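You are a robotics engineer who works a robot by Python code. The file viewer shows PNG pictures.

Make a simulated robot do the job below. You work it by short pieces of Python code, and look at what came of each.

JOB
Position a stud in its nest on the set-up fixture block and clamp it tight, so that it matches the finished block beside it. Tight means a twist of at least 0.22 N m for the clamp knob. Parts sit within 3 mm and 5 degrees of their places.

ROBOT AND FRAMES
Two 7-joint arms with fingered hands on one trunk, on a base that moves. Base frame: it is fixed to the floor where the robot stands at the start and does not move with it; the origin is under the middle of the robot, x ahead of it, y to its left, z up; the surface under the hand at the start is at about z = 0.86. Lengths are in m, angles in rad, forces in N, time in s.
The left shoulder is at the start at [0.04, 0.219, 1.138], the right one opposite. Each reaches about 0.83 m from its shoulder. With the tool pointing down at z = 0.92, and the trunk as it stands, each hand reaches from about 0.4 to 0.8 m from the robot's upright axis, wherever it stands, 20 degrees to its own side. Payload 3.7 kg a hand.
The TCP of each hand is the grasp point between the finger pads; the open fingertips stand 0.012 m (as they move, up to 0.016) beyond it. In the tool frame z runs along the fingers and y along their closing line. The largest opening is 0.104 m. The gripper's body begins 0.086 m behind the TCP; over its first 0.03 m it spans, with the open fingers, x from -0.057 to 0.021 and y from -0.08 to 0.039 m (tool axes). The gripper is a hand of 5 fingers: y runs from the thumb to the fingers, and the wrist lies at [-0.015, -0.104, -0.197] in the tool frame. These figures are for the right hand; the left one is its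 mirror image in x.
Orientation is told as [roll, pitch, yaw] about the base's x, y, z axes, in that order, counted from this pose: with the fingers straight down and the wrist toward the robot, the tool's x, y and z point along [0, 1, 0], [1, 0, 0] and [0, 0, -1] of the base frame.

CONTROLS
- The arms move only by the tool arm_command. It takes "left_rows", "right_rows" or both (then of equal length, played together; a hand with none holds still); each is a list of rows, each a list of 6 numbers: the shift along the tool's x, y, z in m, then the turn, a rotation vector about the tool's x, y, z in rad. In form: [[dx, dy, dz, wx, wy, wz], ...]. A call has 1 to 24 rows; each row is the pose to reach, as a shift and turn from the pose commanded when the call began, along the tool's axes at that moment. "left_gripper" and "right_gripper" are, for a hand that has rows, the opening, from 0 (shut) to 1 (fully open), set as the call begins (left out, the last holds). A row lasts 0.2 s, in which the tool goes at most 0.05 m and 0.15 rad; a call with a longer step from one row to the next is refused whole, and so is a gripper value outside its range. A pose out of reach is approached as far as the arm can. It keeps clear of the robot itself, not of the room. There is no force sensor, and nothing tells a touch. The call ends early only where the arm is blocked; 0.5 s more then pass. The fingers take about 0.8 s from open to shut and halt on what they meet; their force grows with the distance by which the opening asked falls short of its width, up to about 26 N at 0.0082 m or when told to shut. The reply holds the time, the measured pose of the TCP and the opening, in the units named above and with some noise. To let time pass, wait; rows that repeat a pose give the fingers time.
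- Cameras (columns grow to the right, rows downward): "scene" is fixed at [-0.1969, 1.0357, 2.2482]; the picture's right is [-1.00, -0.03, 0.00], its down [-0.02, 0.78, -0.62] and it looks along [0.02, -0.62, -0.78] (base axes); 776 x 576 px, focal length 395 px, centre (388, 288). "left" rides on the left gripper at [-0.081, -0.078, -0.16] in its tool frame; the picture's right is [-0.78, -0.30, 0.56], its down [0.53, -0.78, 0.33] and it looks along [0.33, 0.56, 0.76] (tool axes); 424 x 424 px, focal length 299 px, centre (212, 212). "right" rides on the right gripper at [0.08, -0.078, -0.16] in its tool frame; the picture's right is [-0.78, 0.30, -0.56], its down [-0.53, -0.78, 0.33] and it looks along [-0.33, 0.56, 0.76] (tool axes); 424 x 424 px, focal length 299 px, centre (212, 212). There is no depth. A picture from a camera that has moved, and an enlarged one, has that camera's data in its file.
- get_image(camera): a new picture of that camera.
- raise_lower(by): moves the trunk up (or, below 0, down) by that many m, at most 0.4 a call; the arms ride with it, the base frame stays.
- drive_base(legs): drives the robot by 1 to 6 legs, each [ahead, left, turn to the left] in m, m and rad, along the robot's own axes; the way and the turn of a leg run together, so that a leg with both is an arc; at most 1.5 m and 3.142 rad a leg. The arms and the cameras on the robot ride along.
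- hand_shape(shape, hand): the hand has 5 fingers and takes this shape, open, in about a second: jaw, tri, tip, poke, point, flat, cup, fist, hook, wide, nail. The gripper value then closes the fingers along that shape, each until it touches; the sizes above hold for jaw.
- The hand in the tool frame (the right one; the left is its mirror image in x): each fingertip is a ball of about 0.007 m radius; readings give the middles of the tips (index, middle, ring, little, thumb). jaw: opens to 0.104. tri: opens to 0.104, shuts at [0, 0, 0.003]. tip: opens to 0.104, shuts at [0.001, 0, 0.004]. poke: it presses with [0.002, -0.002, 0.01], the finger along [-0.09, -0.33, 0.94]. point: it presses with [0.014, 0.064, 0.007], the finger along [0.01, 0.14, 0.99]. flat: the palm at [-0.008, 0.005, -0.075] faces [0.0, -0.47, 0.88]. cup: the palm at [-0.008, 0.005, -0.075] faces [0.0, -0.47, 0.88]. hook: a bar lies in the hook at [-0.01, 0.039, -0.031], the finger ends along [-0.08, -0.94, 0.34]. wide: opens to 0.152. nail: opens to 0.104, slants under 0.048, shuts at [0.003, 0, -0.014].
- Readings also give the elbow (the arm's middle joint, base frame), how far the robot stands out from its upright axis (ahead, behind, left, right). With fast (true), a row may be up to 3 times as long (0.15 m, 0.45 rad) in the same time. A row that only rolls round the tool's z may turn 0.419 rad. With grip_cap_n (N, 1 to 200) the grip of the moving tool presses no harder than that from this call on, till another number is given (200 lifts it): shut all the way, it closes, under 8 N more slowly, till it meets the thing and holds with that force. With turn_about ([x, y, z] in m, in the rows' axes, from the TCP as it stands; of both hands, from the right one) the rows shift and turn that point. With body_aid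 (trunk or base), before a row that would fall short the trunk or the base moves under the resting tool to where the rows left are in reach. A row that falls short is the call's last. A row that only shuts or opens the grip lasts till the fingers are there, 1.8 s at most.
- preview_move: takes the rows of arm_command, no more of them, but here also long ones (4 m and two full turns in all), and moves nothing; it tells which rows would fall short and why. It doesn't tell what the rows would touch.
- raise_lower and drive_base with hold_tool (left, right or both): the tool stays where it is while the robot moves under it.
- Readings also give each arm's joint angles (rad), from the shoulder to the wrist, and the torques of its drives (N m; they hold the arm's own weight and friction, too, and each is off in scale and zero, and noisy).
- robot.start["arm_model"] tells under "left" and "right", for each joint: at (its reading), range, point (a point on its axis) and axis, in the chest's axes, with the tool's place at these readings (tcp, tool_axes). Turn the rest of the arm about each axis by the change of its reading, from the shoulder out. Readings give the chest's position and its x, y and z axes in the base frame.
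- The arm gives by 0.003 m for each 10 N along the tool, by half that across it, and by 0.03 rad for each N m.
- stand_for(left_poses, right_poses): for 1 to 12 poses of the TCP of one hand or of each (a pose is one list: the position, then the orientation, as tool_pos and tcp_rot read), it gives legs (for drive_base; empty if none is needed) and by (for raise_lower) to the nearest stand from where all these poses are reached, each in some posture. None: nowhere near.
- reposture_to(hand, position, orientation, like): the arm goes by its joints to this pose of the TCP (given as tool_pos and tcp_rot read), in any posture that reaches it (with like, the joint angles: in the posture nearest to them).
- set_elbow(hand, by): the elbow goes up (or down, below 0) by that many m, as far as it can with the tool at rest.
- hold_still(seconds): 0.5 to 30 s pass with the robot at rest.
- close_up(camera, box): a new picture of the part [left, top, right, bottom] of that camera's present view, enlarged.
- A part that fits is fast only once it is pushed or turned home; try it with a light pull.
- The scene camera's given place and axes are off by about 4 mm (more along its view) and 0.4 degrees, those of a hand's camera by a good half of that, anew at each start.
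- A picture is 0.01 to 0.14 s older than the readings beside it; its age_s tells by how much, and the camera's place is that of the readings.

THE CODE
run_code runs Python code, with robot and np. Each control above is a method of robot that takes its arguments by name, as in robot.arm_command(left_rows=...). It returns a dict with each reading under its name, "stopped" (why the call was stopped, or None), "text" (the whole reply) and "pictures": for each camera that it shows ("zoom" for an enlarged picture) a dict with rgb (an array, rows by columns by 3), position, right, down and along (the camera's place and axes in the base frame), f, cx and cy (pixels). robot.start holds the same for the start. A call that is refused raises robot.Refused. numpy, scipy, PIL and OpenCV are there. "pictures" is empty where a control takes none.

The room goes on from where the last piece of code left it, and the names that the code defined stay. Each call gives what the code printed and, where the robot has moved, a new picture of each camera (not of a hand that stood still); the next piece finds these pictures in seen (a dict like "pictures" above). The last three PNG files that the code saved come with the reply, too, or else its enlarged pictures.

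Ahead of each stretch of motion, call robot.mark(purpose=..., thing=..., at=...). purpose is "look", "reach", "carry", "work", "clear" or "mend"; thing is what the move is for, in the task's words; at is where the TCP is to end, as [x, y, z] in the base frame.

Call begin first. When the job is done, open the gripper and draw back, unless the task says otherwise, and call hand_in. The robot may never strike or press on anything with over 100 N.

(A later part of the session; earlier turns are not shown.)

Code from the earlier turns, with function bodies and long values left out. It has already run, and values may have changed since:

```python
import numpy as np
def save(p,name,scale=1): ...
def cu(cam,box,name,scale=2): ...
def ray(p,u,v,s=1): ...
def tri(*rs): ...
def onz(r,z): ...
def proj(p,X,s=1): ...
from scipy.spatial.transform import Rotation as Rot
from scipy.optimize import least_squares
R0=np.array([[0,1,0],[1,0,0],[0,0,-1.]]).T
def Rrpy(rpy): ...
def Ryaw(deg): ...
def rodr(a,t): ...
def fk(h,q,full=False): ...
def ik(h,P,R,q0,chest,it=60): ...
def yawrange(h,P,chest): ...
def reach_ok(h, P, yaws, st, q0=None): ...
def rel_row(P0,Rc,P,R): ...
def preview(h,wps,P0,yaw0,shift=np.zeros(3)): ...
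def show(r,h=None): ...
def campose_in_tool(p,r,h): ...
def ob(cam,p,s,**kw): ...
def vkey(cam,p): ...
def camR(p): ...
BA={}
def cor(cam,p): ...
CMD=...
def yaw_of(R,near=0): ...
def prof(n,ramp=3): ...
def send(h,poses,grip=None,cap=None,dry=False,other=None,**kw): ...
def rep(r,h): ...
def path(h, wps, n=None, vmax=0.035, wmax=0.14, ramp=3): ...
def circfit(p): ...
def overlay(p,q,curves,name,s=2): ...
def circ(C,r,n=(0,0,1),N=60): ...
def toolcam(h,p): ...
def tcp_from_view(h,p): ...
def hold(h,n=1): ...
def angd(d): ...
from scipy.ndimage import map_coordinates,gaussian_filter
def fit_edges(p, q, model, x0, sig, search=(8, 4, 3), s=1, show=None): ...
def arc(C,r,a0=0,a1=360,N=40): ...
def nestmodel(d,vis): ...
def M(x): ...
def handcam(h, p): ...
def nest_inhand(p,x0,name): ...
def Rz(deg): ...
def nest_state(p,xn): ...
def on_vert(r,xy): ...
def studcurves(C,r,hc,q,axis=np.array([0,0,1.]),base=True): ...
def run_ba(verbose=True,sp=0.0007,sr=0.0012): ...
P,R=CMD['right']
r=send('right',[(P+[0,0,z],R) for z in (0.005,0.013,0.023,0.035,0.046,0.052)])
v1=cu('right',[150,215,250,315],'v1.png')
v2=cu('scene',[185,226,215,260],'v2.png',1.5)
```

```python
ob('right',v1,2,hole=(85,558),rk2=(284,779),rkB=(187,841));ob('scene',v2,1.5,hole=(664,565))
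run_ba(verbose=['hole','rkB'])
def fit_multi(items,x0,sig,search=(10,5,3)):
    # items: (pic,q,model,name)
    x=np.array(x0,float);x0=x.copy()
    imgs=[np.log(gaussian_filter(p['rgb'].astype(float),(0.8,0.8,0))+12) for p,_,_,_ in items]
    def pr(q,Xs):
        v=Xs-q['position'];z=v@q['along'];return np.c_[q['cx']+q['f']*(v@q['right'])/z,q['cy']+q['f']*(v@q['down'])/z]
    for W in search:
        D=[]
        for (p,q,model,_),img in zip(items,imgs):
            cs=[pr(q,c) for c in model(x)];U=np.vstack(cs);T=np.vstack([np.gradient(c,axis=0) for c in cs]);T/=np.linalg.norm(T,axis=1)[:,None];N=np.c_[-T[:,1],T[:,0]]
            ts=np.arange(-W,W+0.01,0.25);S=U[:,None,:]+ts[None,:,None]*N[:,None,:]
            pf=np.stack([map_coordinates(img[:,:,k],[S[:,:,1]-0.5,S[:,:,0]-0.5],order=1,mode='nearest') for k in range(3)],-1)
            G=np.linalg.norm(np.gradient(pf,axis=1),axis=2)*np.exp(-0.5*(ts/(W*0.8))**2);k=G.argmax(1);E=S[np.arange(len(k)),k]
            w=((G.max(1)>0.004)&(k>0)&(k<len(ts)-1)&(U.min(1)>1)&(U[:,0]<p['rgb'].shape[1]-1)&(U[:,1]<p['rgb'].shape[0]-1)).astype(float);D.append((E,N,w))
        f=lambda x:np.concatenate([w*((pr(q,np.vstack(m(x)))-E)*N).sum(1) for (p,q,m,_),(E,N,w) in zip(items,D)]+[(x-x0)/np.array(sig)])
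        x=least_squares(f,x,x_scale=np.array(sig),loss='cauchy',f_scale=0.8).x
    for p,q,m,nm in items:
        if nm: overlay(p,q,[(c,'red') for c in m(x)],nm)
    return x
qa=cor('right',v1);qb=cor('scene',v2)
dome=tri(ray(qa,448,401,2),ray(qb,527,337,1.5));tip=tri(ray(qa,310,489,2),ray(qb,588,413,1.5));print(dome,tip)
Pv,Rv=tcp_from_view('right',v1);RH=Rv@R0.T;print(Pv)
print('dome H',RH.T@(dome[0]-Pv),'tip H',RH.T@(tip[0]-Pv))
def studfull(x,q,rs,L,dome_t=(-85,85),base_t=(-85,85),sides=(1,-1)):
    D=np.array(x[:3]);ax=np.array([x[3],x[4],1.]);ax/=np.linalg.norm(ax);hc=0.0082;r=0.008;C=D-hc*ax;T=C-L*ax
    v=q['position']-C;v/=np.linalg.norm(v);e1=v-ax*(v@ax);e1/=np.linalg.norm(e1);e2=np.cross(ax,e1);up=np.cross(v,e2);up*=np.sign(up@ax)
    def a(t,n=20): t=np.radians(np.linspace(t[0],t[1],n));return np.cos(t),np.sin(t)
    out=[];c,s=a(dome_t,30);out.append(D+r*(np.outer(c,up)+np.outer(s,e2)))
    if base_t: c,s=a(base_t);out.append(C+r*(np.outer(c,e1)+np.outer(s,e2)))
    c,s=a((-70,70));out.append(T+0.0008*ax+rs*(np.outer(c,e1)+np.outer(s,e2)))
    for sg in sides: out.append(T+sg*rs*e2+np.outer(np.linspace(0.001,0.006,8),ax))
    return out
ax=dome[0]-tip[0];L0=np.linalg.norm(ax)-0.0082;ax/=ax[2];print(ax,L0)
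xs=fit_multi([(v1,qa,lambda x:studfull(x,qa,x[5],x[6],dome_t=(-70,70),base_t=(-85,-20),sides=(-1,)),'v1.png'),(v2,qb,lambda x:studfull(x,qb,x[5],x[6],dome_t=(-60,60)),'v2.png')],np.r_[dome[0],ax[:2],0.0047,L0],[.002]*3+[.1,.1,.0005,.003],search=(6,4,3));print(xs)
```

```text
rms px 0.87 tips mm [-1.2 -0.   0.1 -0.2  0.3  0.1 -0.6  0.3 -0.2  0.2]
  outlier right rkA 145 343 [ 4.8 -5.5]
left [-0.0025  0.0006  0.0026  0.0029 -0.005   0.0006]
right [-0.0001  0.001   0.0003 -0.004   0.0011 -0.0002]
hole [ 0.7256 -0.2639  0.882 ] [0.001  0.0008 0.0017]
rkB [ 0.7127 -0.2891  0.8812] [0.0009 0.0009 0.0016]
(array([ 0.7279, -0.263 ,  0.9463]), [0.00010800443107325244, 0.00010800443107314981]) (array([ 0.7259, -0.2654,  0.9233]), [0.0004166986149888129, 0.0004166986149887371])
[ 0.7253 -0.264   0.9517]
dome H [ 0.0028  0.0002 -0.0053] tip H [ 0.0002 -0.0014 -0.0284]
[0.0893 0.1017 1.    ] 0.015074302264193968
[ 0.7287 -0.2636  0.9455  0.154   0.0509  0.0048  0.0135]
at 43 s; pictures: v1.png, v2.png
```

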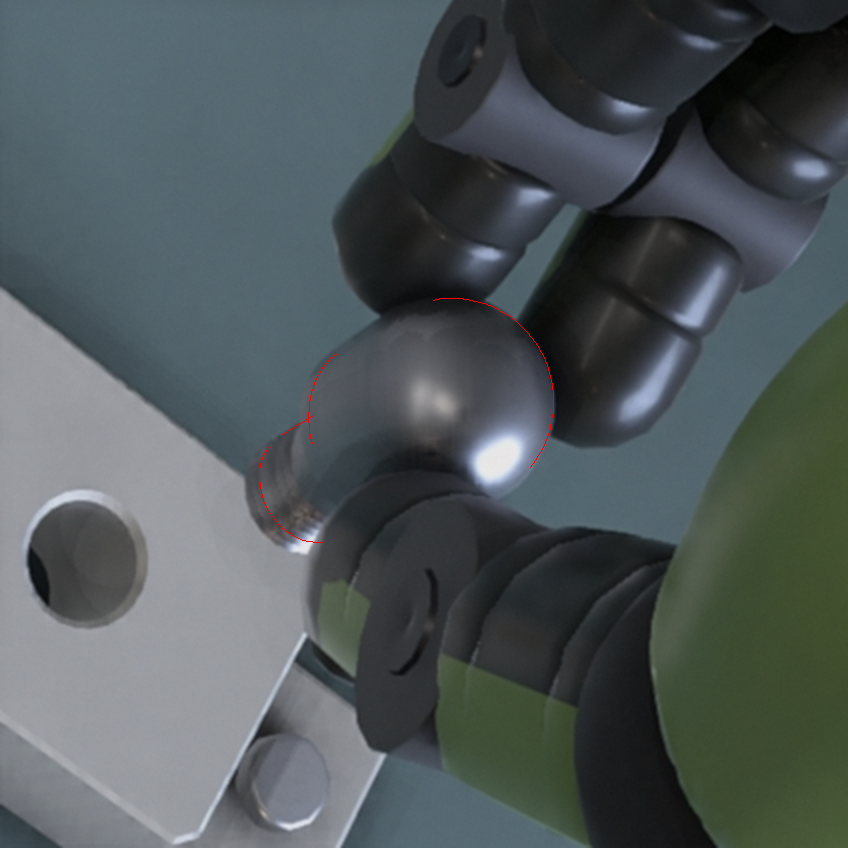

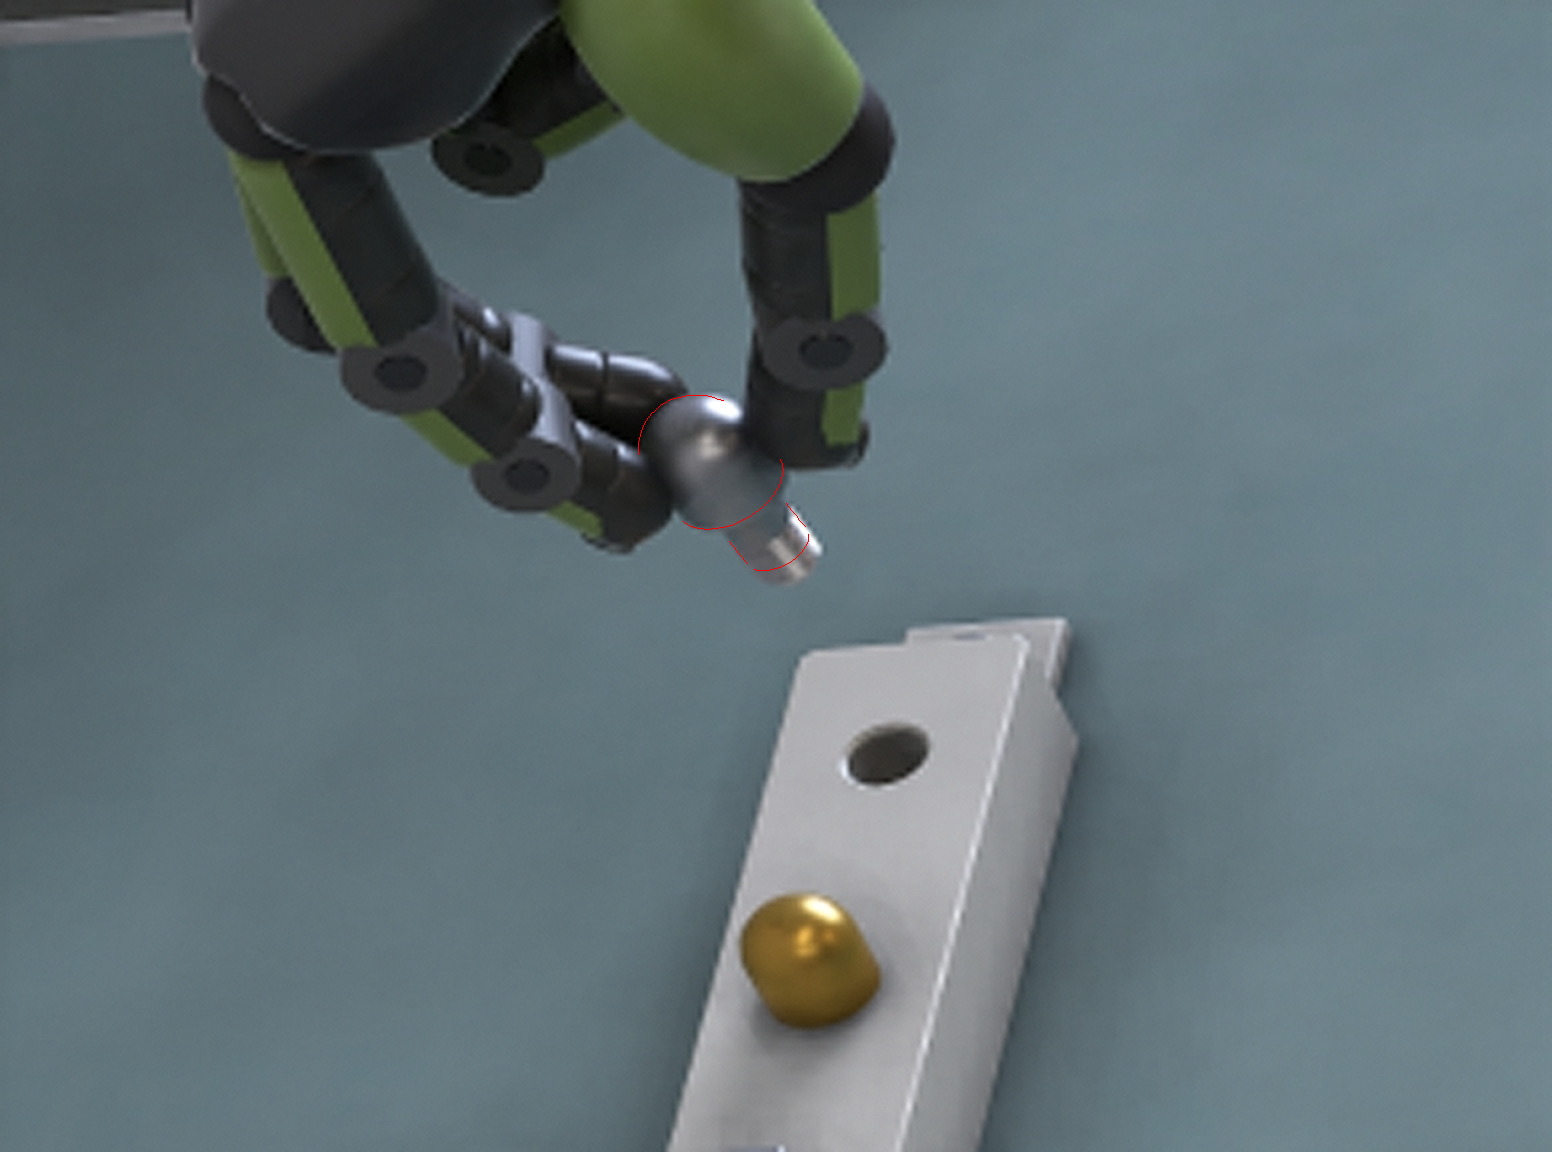

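```python
xs=fit_multi([(v1,qa,lambda x:studfull(x,qa,x[5],x[6],dome_t=(-70,70),base_t=(-85,-20),sides=(-1,)),'v1.png'),(v2,qb,lambda x:studfull(x,qb,x[5],x[6],dome_t=(-60,60)),None)],np.r_[0.7285,-0.2636,0.9457,0.14,0.05,0.0048,0.0175],[.002]*3+[.1,.1,.0005,.002],search=(7,4,3));print(xs)
axH=RH.T@np.array([xs[3],xs[4],1]);axH/=np.linalg.norm(axH);domeH=RH.T@(xs[:3]-Pv);tipH=domeH-(0.0082+xs[6])*axH;print(domeH,axH,tipH)
def align(a,b):
    v=np.cross(a,b);s=np.linalg.norm(v);return Rot.from_rotvec(v/s*np.arctan2(s,a@b)).as_matrix()
RHt=Rz(52)@align(axH,np.array([0,0,1.]))
Nc=np.array([0.5989,0.0227,0.9205])
Pt=Nc+[0,0,0.014]-RHt@tipH-np.array([-0.0005,-0.0003,0.0012]);print(Pt)
def with_tilt(ps,Rend,yaw_end):
    # blend in a tilt so that the last pose has orientation Rend
    T=Rot.from_matrix(Ryaw(yaw_end).T@Rend).as_rotvec();n=len(ps)
    return [(P,R@Rot.from_rotvec(T*s).as_matrix()) for (P,R),s in zip(ps,prof(n))]
ps=with_tilt(path('right',[([0.715,-0.24,1.02],18),([Pt[0]+0.004,Pt[1]-0.012,1.03],50),(Pt,52)],vmax=0.035),RHt@R0,52)
print(len(ps),[p.round(3).tolist() for p,_ in ps])
pv=send('right',ps,dry=True)
```

```text
[ 0.7288 -0.2636  0.9455  0.1434  0.0597  0.005   0.0162]
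[ 0.0034 -0.0005 -0.0062] [0.1507 0.0171 0.9884] [-0.0003 -0.0009 -0.0303]
[0.5964 0.0199 0.9633]
14 [[0.725, -0.261, 0.957], [0.722, -0.256, 0.974], [0.716, -0.243, 0.995], [0.704, -0.215, 1.011], [0.689, -0.184, 1.019], [0.675, -0.153, 1.023], [0.66, -0.122, 1.025], [0.646, -0.09, 1.026], [0.631, -0.058, 1.025], [0.617, -0.027, 1.022], [0.603, 0.002, 1.01], [0.598, 0.015, 0.989], [0.597, 0.018, 0.972], [0.596, 0.02, 0.963]]
every row is in reach
right fingertips at the last pose, as now bent (base frame): [[0.596, 0.035, 0.963], [0.609, 0.023, 0.963], [0.607, -0.008, 1.029], [0.615, -0.017, 1.033], [0.587, 0.009, 0.96]]
at 43 s; pictures: scene, v1.png
```

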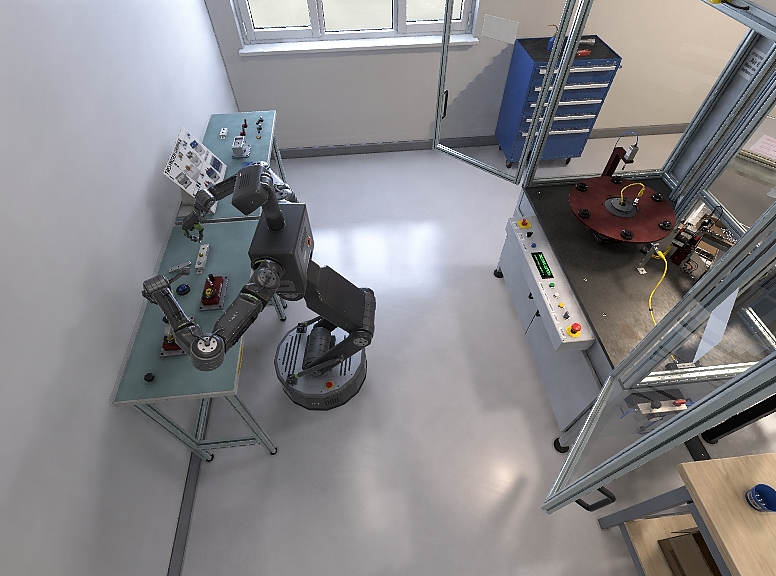

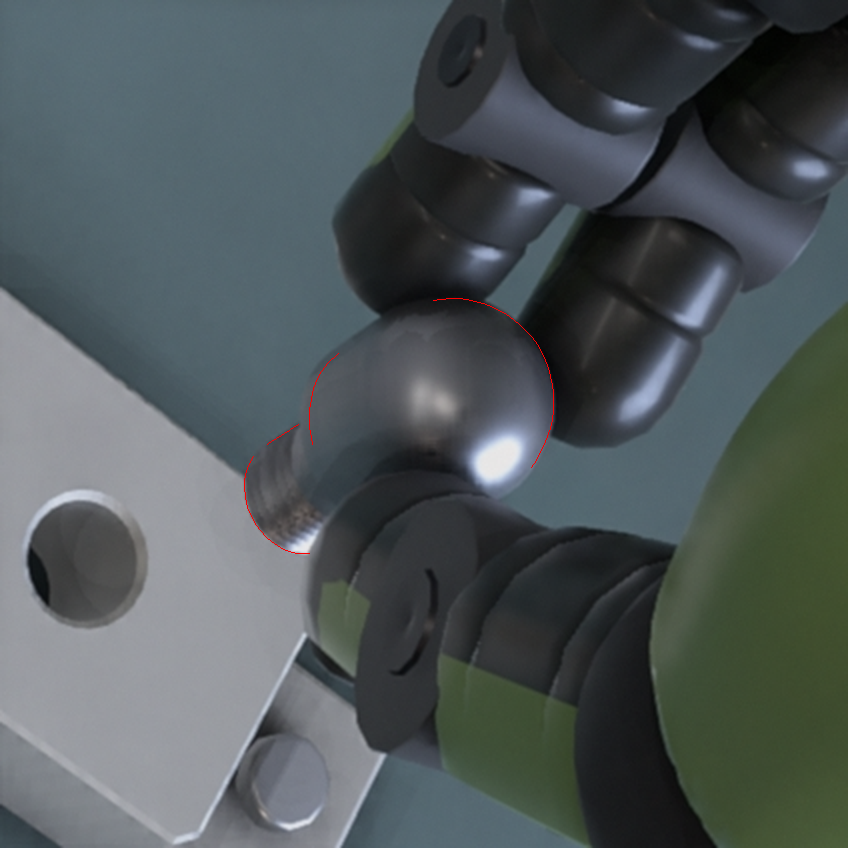

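```python
r=send('right',ps);print(r['right_joint angles'],r['right_fingertips'])
w1=cu('right',[130,210,250,330],'w1.png')
w2=cu('left',[344,100,424,190],'w2.png')
w3=cu('scene',[194,266,230,308],'w3.png',1.5)
```

```text
t=46.8 stop=None right pos [0.5964 0.0184 0.9642] dP(mm) [-0.  -1.5  0.9] dR(mrad) [-1.5  3.4 -2. ] yaw 51.8 open 0.0104
[1.384, 0.429, -1.412, 2.203, 0.883, -1.196, 0.913] [[0.0107, 0.0119, 0.004], [-0.0088, 0.0095, 0.0023], [-0.0248, -0.0044, -0.0648], [-0.037, -0.0056, -0.0706], [0.001, -0.0124, 0.0026]]
at 47 s; pictures: scene, right, w1.png, w2.png, w3.png
```

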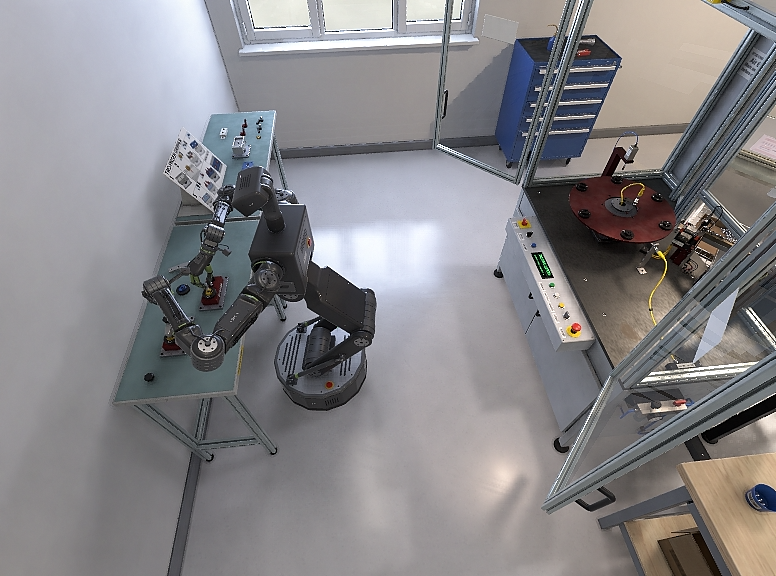

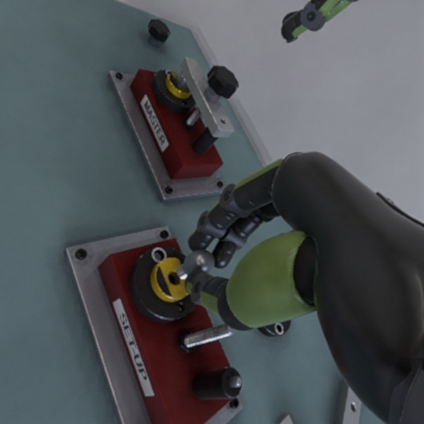

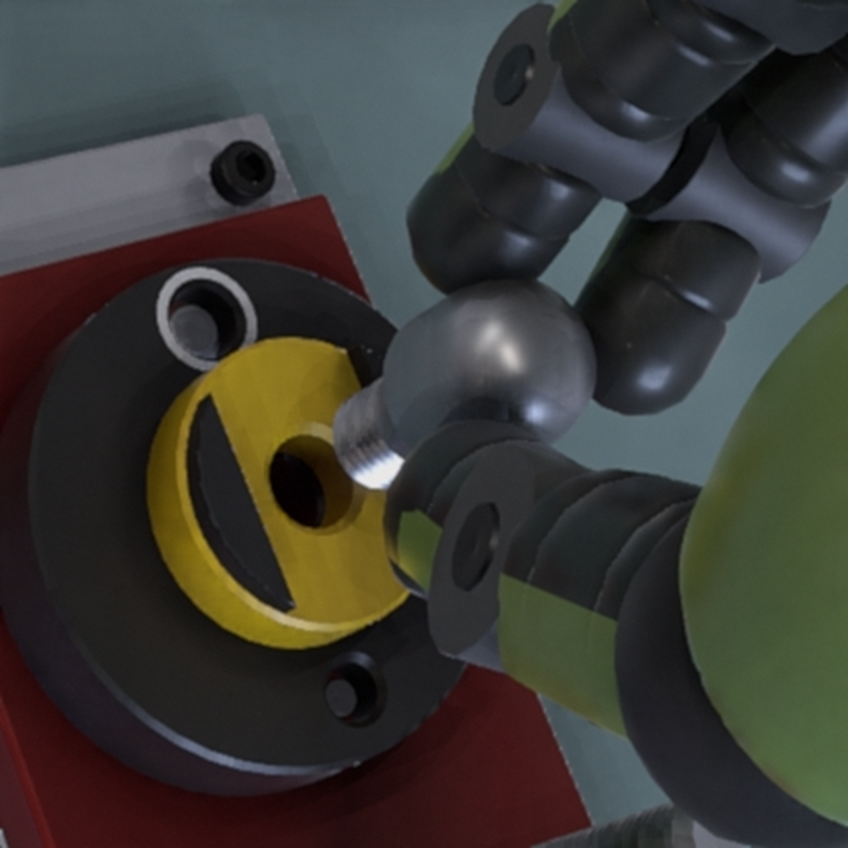

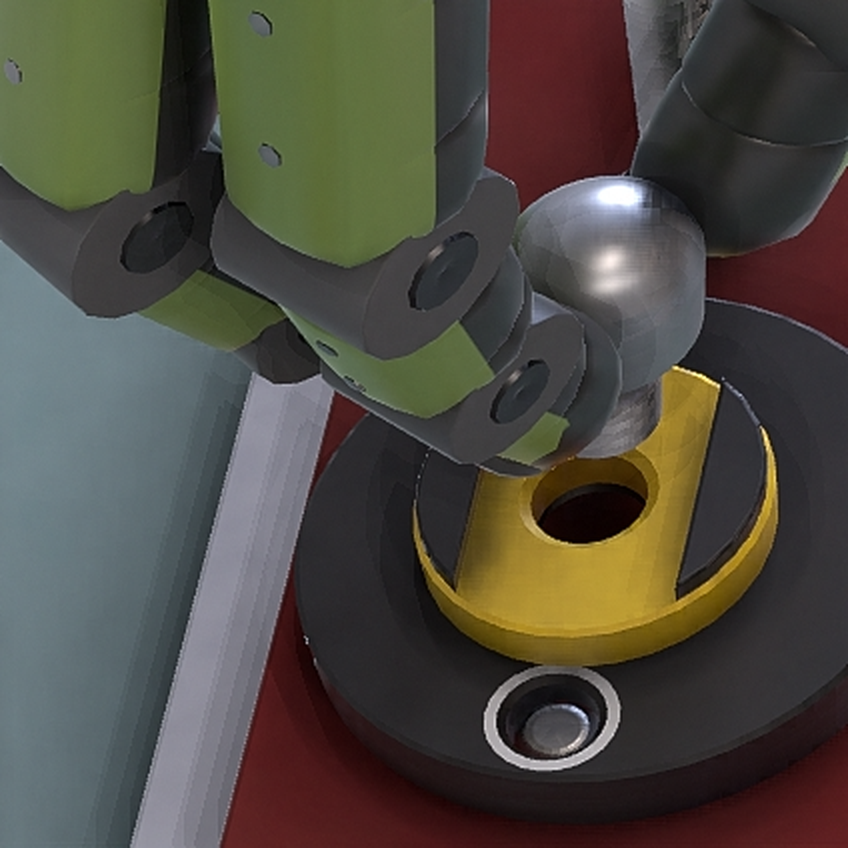

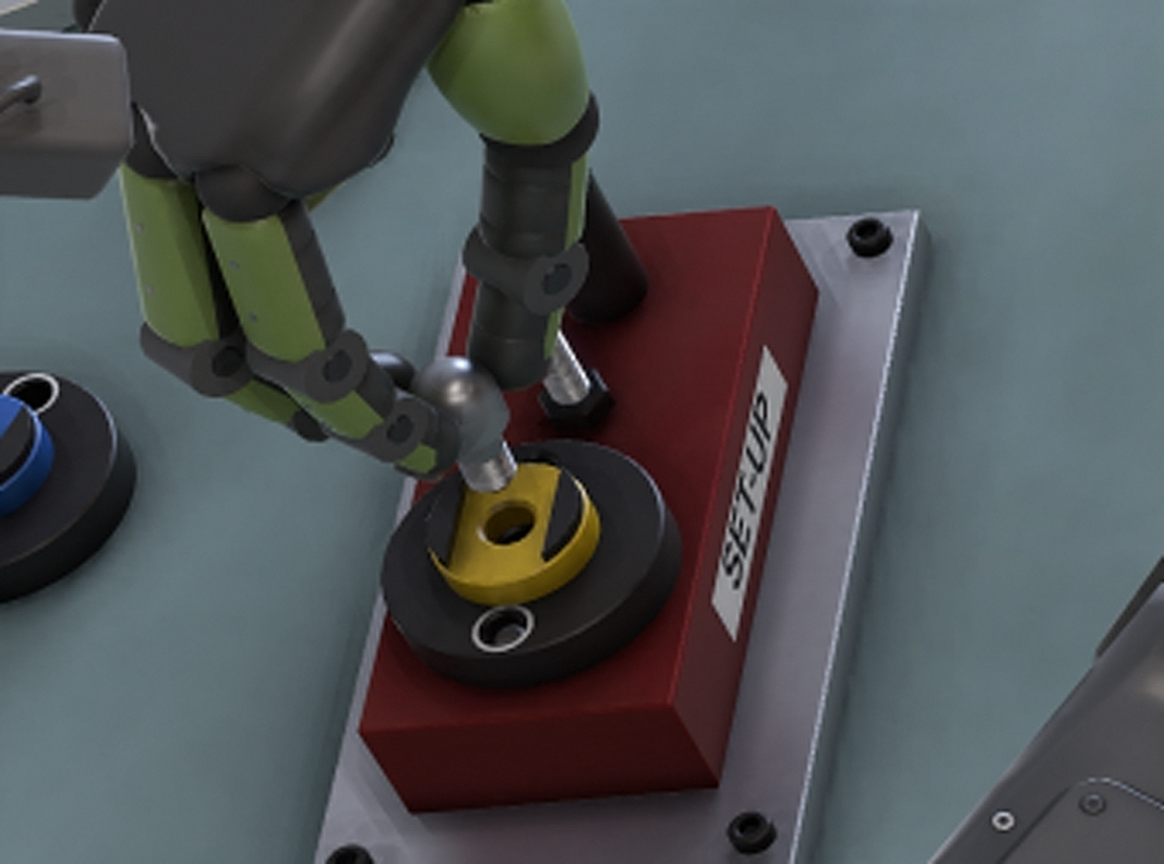

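```python
w4=cu('right',[60,230,254,424],'w4.png')
ob('right',w1,2,NR=(207,317),pinB=(192,328),pinS=(341,695),N=(319,477),bFL=(326,196),sFL=(249,169))
ob('left',w2,2,N=(589,494),NR=(552,718),pinB=(556,729))
ob('scene',w3,1.5,N=(508,522),NR=(502,628))
run_ba(verbose=['N','NR','pinB','pinS'])
qa,qb,qc=cor('right',w1),cor('left',w2),cor('scene',w3)
dome=tri(ray(qa,509,366,2),ray(qb,612,268,2),ray(qc,456,400,1.5));tip=tri(ray(qa,383,437,2),ray(qb,607,418,2),ray(qc,491,470,1.5));print(dome,tip)
ax=dome[0]-tip[0];ax/=ax[2]
xs=fit_multi([(w1,qa,lambda x:studfull(x,qa,0.005,x[5],dome_t=(-70,70),base_t=(-85,-20),sides=(-1,)),'w1.png'),(w2,qb,lambda x:studfull(x,qb,0.005,x[5],dome_t=(-40,85),base_t=(10,85),sides=(1,)),'w2.png'),(w3,qc,lambda x:studfull(x,qc,0.005,x[5],dome_t=(-60,60),base_t=None),'w3.png')],np.r_[dome[0],ax[:2],0.0162],[.002]*3+[.1,.1,.001],search=(8,4,3));print(xs)
ax=np.array([xs[3],xs[4],1]);ax/=np.linalg.norm(ax);tipW=xs[:3]-(0.0082+xs[5])*ax;print('tip',tipW,'tip-N',tipW-BA['X']['N'])
```

```text
rms px 0.9 tips mm [-1.2 -0.2  0.1 -0.3  0.3  0.1 -0.5  0.3 -0.2  0.2]
  outlier right rkA 145 343 [ 4.8 -5.5]
left [-0.0026  0.0005  0.0026  0.0028 -0.005   0.0006]
right [-0.0001  0.0011  0.0003 -0.0041  0.0007  0.0003]
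N [0.599  0.0232 0.9205] [0.0004 0.0004 0.0009]
NR [0.5962 0.0446 0.9127] [0.0004 0.0004 0.0009]
pinB [0.5961 0.0444 0.9095] [0.0004 0.0004 0.0009]
pinS [0.6013 0.0018 0.9092] [0.0004 0.0004 0.0008]
(array([0.595 , 0.0219, 0.9607]), [0.0005932594969587591, 0.0007902572554607394, 0.0007195969134588832]) (array([0.5964, 0.0228, 0.937 ]), [0.00041241639859998996, 0.0008291245140835873, 0.0004462342518092283])
[ 0.5951  0.022   0.961  -0.0603 -0.0253  0.0176]
tip [0.5966 0.0227 0.9352] tip-N [-0.0024 -0.0005  0.0147]
at 47 s; pictures: w1.png, w2.png, w3.png
```

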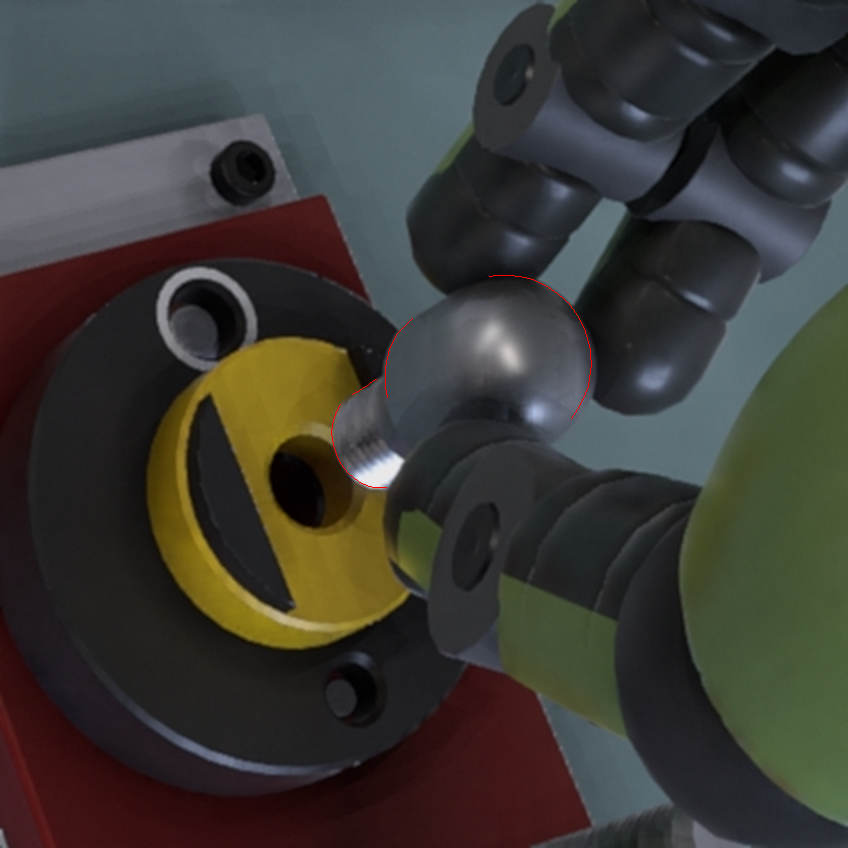

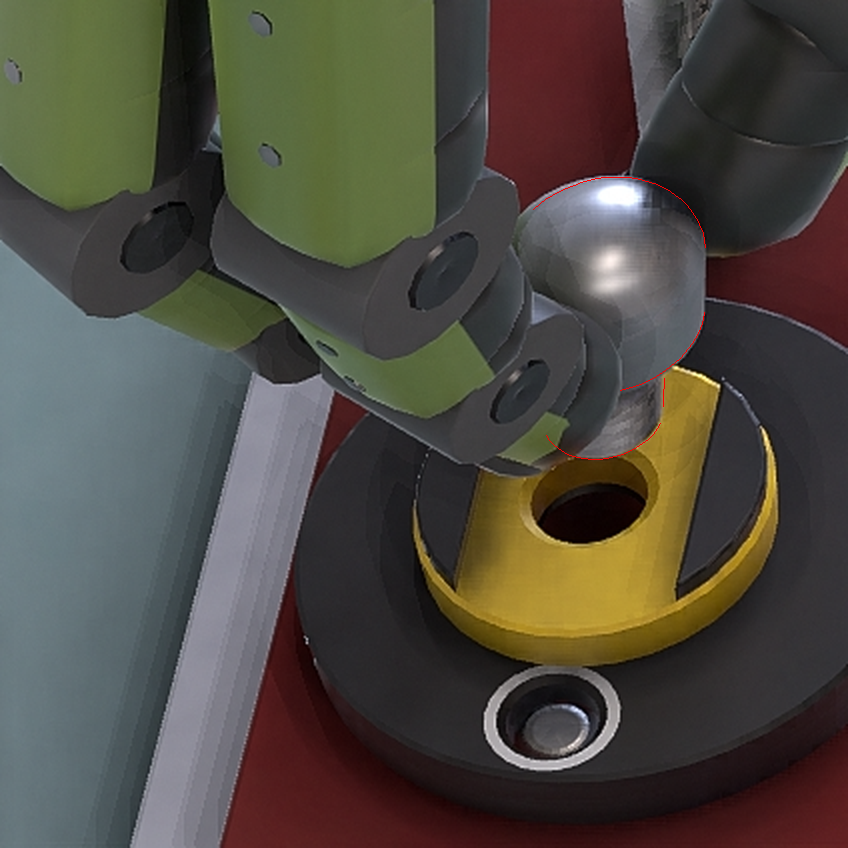

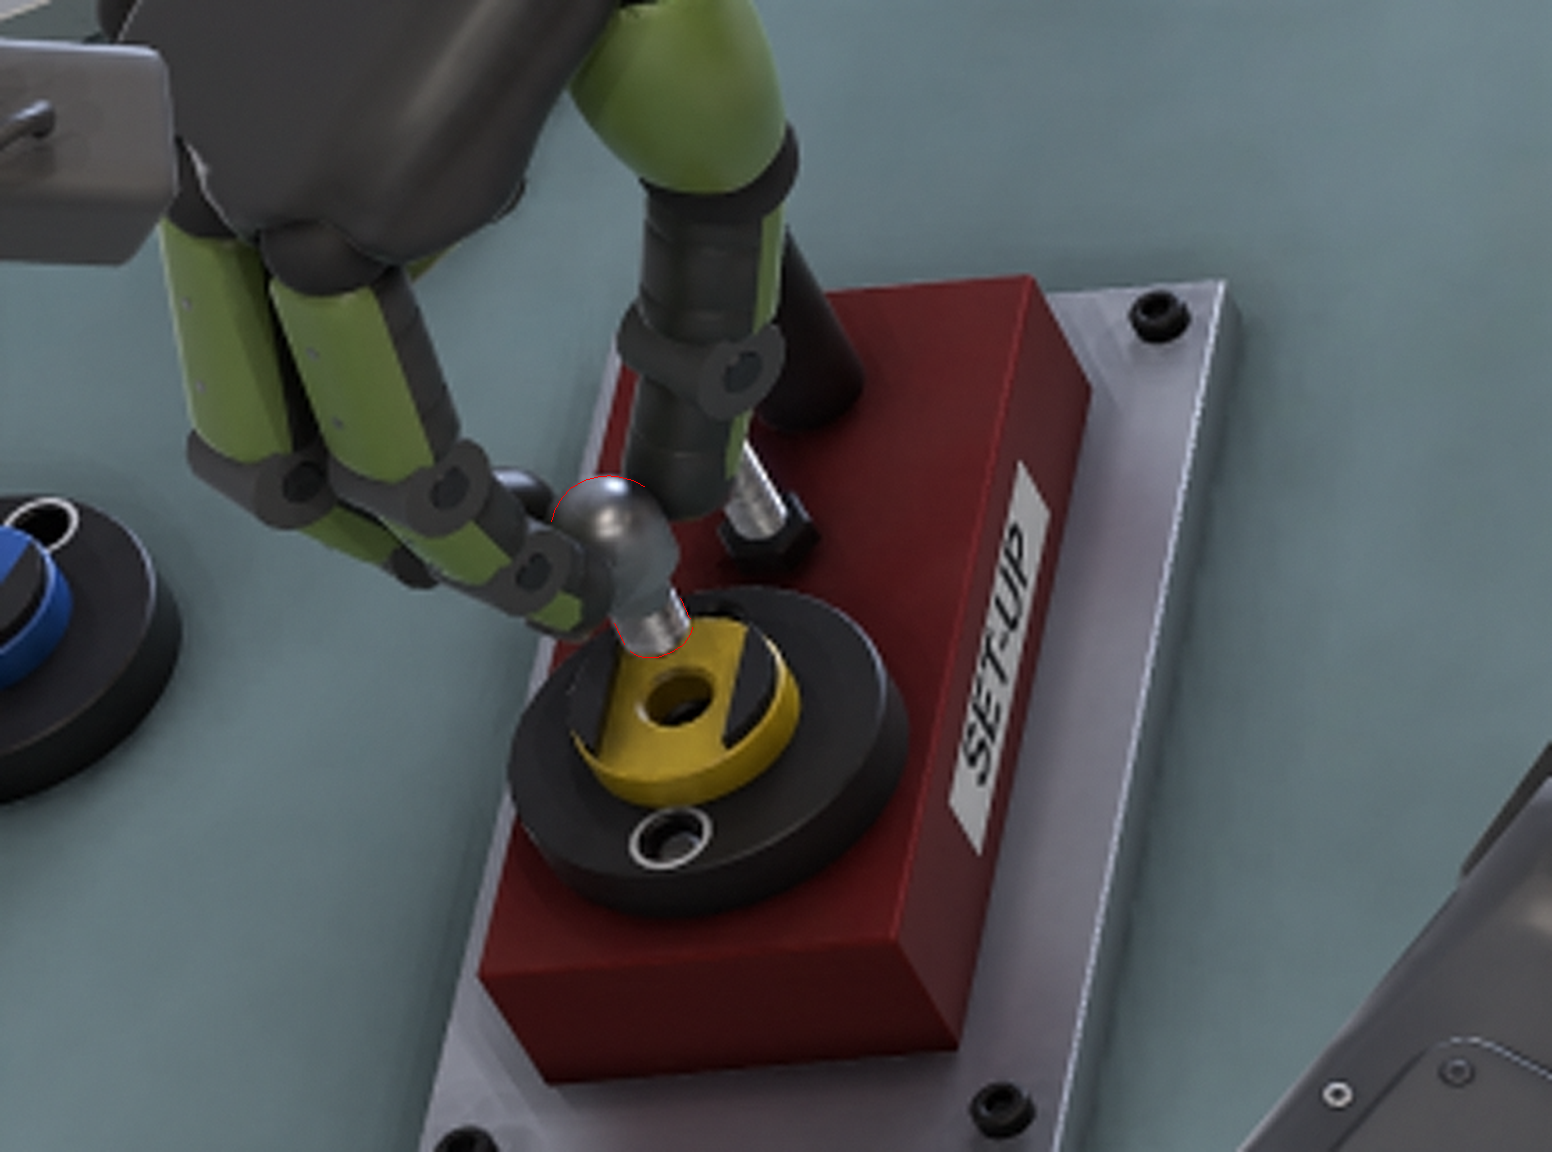

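```python
def move_about(h,pivot,Rw,d,n,off=np.zeros(3)):
    P,R=CMD[h];rv=Rot.from_matrix(Rw).as_rotvec();pv=np.array(pivot)-off;out=[]
    for s in prof(n,2):
        Ri=Rot.from_rotvec(rv*s).as_matrix();out.append((pv+Ri@(P-pv)+np.array(d)*s,Ri@R))
    return out
Pv,Rv=tcp_from_view('right',w1);off=Pv-CMD['right'][0];print(off)
N=BA['X']['N']
ps=move_about('right',tipW,align(ax,np.array([0,0,1.])),N+[0,0,0.002]-tipW,3,off)
r=send('right',ps);print(r['right_fingertips'])
def studpics():
    return cu('right',[140,210,250,320],'w1.png'),cu('left',[344,100,424,190],'w2.png'),cu('scene',[194,266,230,308],'w3.png',1.5)
x1,x2,x3=studpics()
```

```text
[-0.0009 -0.0011  0.0008]
t=47.8 stop=None right pos [0.5988 0.0201 0.9513] dP(mm) [-1.7 -1.   0.6] dR(mrad) [-0.3 -0.1 -2.4] yaw 51.6 open 0.0103
[[0.0092, 0.0119, 0.0044], [-0.0088, 0.0095, 0.0023], [-0.0248, -0.0044, -0.0648], [-0.037, -0.0056, -0.0706], [0.001, -0.0124, 0.0026]]
at 48 s; pictures: scene, right, w1.png, w2.png, w3.png
```

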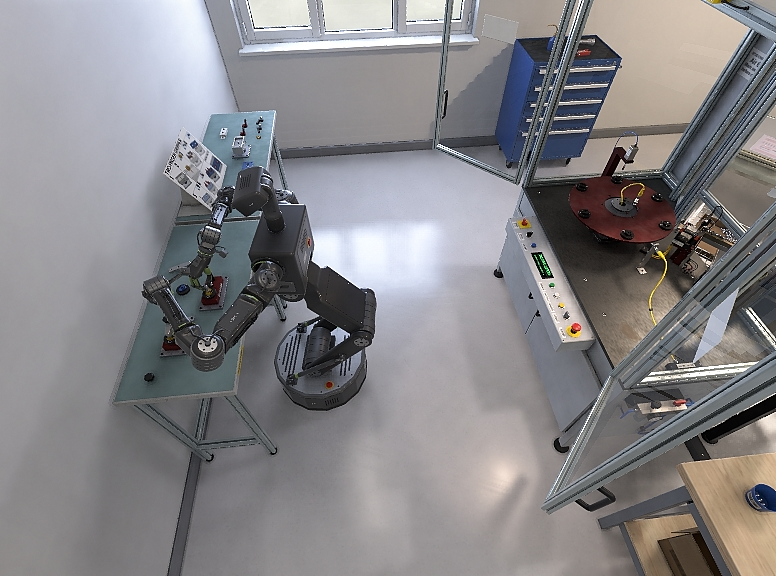

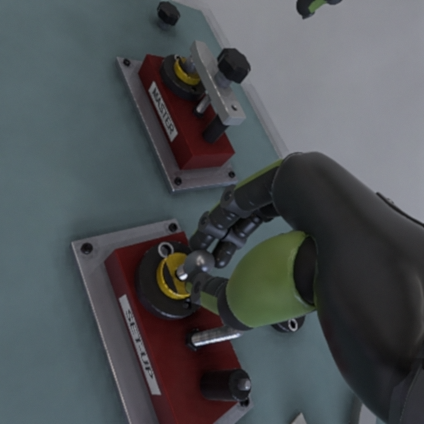

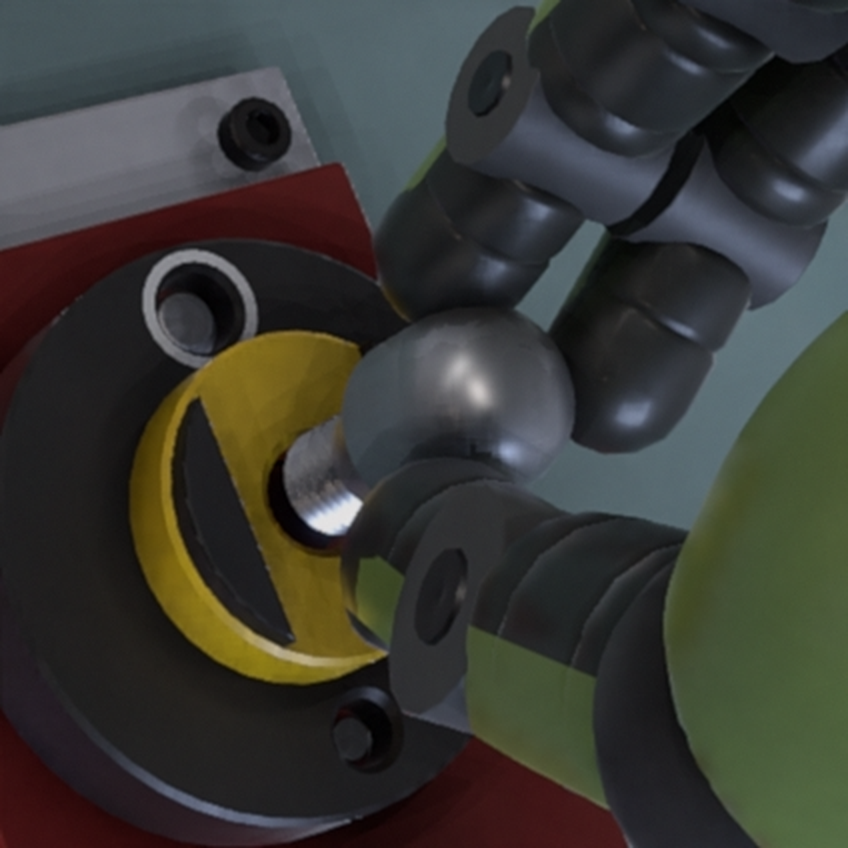

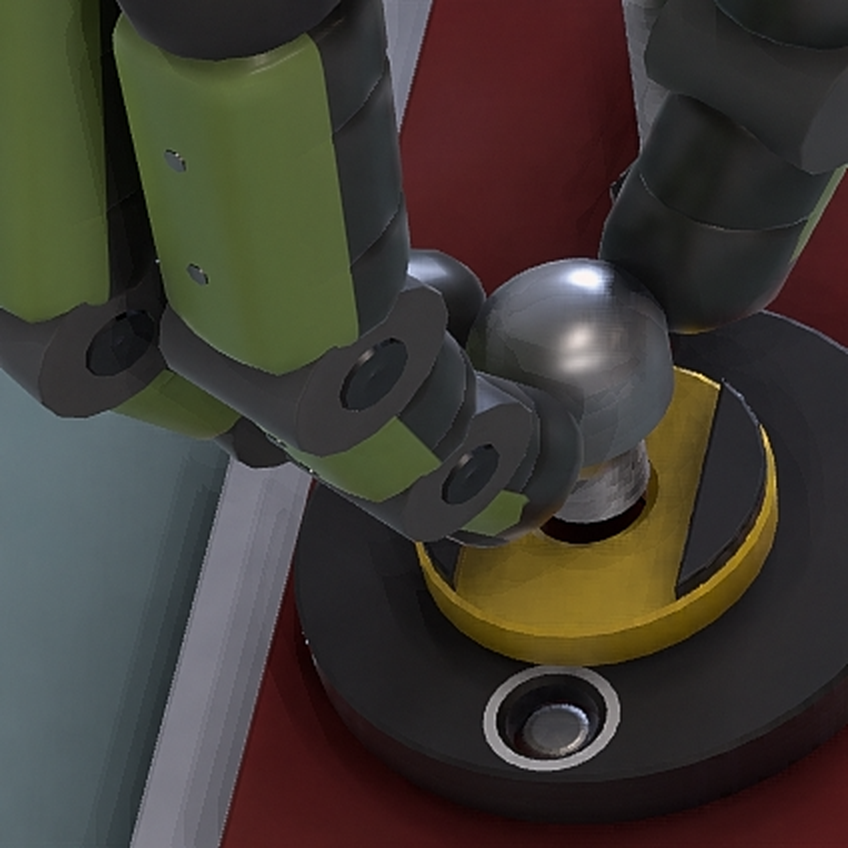

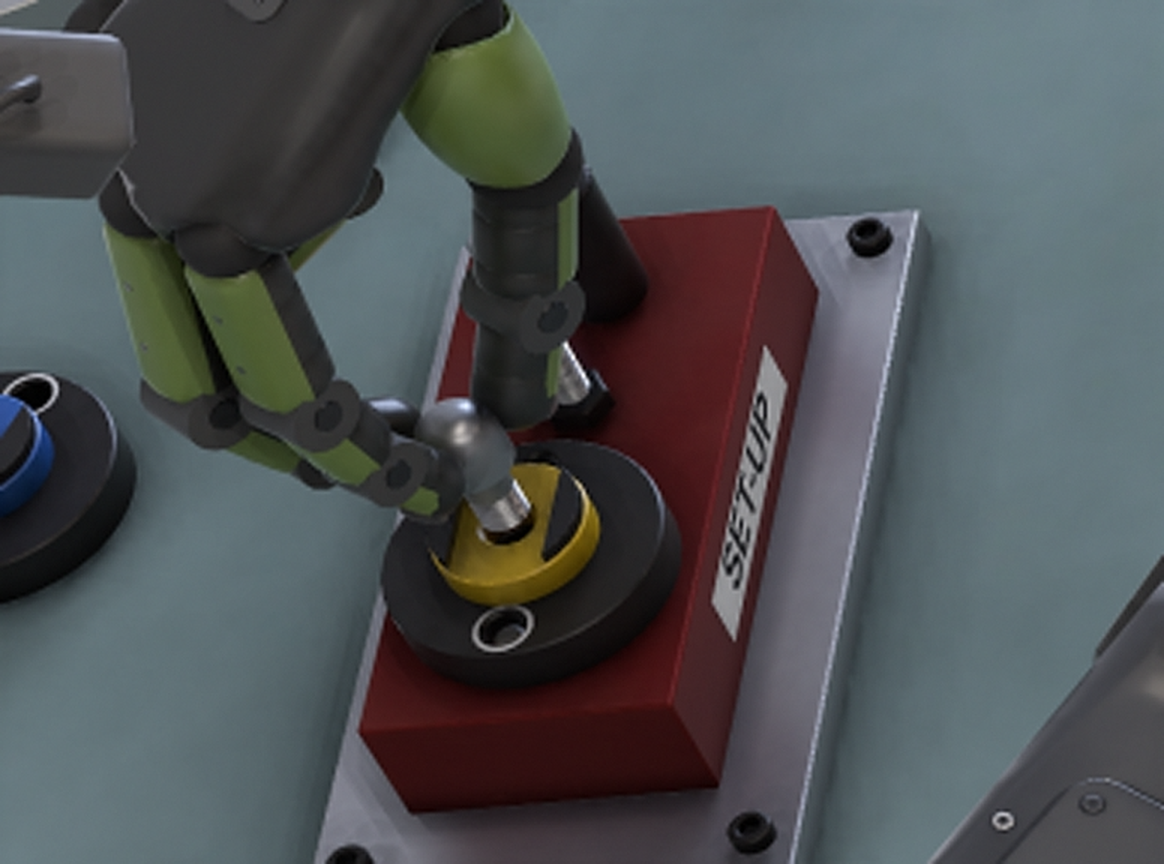

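```python
ob('right',x1,2,NR=(200,308),pinB=(185,321),pinS=(351,739),bFL=(341,163),sFL=(262,128))
ob('left',x2,2,NR=(552,718),pinB=(556,729),N=(589,494))
run_ba(verbose=['N'])
qa,qb,qc=cor('right',x1),cor('left',x2),cor('scene',x3)
dome=tri(ray(qa,478,402,2),ray(qb,568,350,2),ray(qc,461,441,1.5));tip=tri(ray(qa,338,480,2),ray(qb,593,480,2),ray(qc,507,512,1.5));print(dome,tip)
ax=dome[0]-tip[0];ax/=ax[2]
xs=fit_multi([(x1,qa,lambda x:studfull(x,qa,0.0049,x[5],dome_t=(-70,70),base_t=(-85,-20),sides=(-1,)),'w1.png'),(x2,qb,lambda x:studfull(x,qb,0.0049,x[5],dome_t=(-60,85),base_t=(10,85),sides=(1,)),'w2.png'),(x3,qc,lambda x:studfull(x,qc,0.0049,x[5],dome_t=(-60,60),base_t=None),None)],np.r_[dome[0],ax[:2],0.017],[.002]*3+[.1,.1,.001],search=(8,4,3));print(xs)
ax=np.array([xs[3],xs[4],1]);ax/=np.linalg.norm(ax);tipW=xs[:3]-(0.0082+xs[5])*ax;print('tip',tipW,'tip-N',tipW-BA['X']['N'])
```

```text
rms px 0.9 tips mm [-1.2 -0.1  0.2 -0.3  0.3  0.1 -0.5  0.3 -0.2  0.3]
  outlier right rkA 145 343 [ 4.8 -5.5]
left [-0.0025  0.0005  0.0027  0.0027 -0.0051  0.0005]
right [-0.0001  0.0011  0.0004 -0.0041  0.0005  0.0003]
N [0.5989 0.0232 0.9205] [0.0004 0.0004 0.0009]
(array([0.5987, 0.0232, 0.9481]), [0.00032030267018504175, 0.0002606952536034672, 0.0002975036949107878]) (array([0.5981, 0.0234, 0.9242]), [0.0003807092064832939, 0.00021606885682293574, 0.0002678956396996648])
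[0.5983 0.0235 0.949  0.0078 0.0015 0.0179]
tip [0.5981 0.0235 0.9229] tip-N [-0.0009  0.0003  0.0024]
at 48 s; pictures: w1.png, w2.png
```

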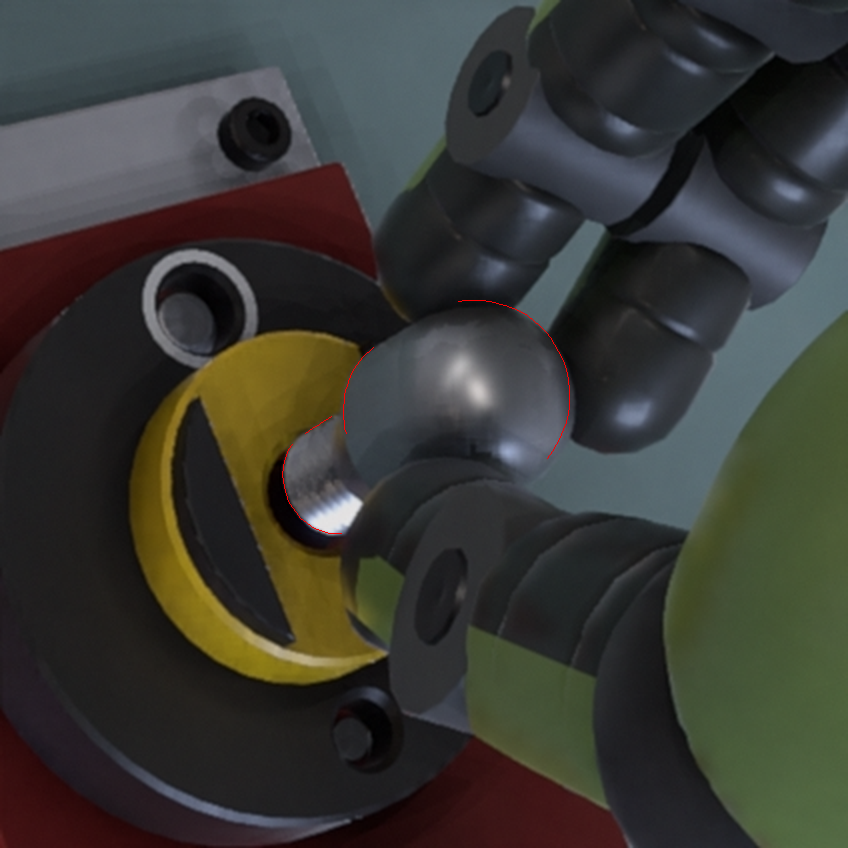

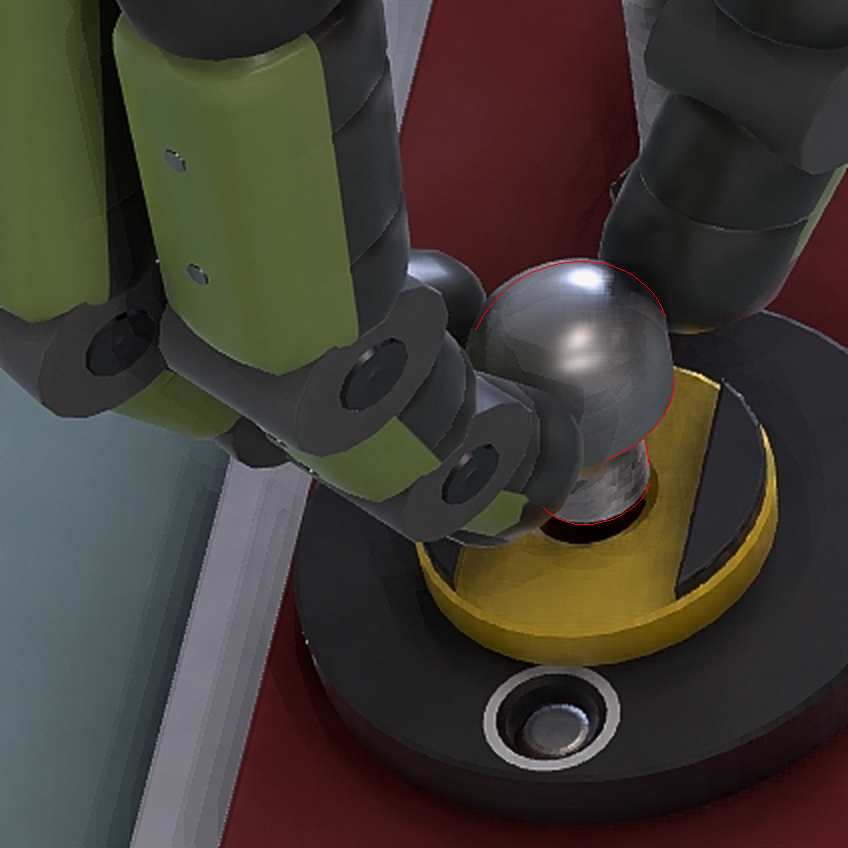

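```python
P,R=CMD['right'];d=np.array([0.0008,-0.0002,0])
r=send('right',[(P+d+[0,0,-z],R) for z in (0.001,0.003,0.0055,0.008)]);print(r['right_joint torques'],r['right_fingertips'])
y1,y2,y3=studpics()
def shift(a,b,box):
    import cv2
    A=cv2.cvtColor(a['rgb'].astype(np.uint8),cv2.COLOR_RGB2GRAY);B=cv2.cvtColor(b['rgb'].astype(np.uint8),cv2.COLOR_RGB2GRAY)
    T=A[box[1]:box[3],box[0]:box[2]];m=cv2.matchTemplate(B,T,cv2.TM_CCOEFF_NORMED);_,v,_,l=cv2.minMaxLoc(m);return np.array(l)-box[:2],v
sh_,v=shift(x1,y1,[180,150,292,230]);print('head shift in hand px',sh_,v)
if np.abs(sh_).max()<=4:
    P,R=CMD['right']
    r=send('right',[(P+[0,0,-z],R) for z in (0.003,0.0065,0.0088)]);print(r['right_joint torques'],r['right_fingertips'])
    y1,y2,y3=studpics();print(shift(x1,y1,[180,150,292,230]))
```

```text
t=48.9 stop=None right pos [0.6015 0.0202 0.945 ] dP(mm) [ 0.2 -0.7  2.3] dR(mrad) [-4.1  1.6  0.5] yaw 51.7 open 0.0103
[13.73, 0.48, 6.48, -0.13, -0.8, 0.71, -0.08] [[0.0092, 0.0119, 0.0044], [-0.0088, 0.0095, 0.0023], [-0.0248, -0.0044, -0.0648], [-0.037, -0.0056, -0.0706], [0.001, -0.0124, 0.0026]]
head shift in hand px [0 0] 0.9815115928649902
t=49.7 stop=None right pos [0.6004 0.0197 0.9357] dP(mm) [-0.9 -1.2  1.8] dR(mrad) [-2.5  0.4  0.5] yaw 51.7 open 0.0103
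[12.84, -0.24, 5.73, 0.15, -0.77, 0.56, -0.02] [[0.0092, 0.0119, 0.0044], [-0.0088, 0.0095, 0.0023], [-0.0248, -0.0044, -0.0648], [-0.037, -0.0056, -0.0706], [0.001, -0.0124, 0.0026]]
(array([ 0, -1]), 0.9432662129402161)
at 50 s; pictures: scene, right, w1.png, w2.png, w3.png
```

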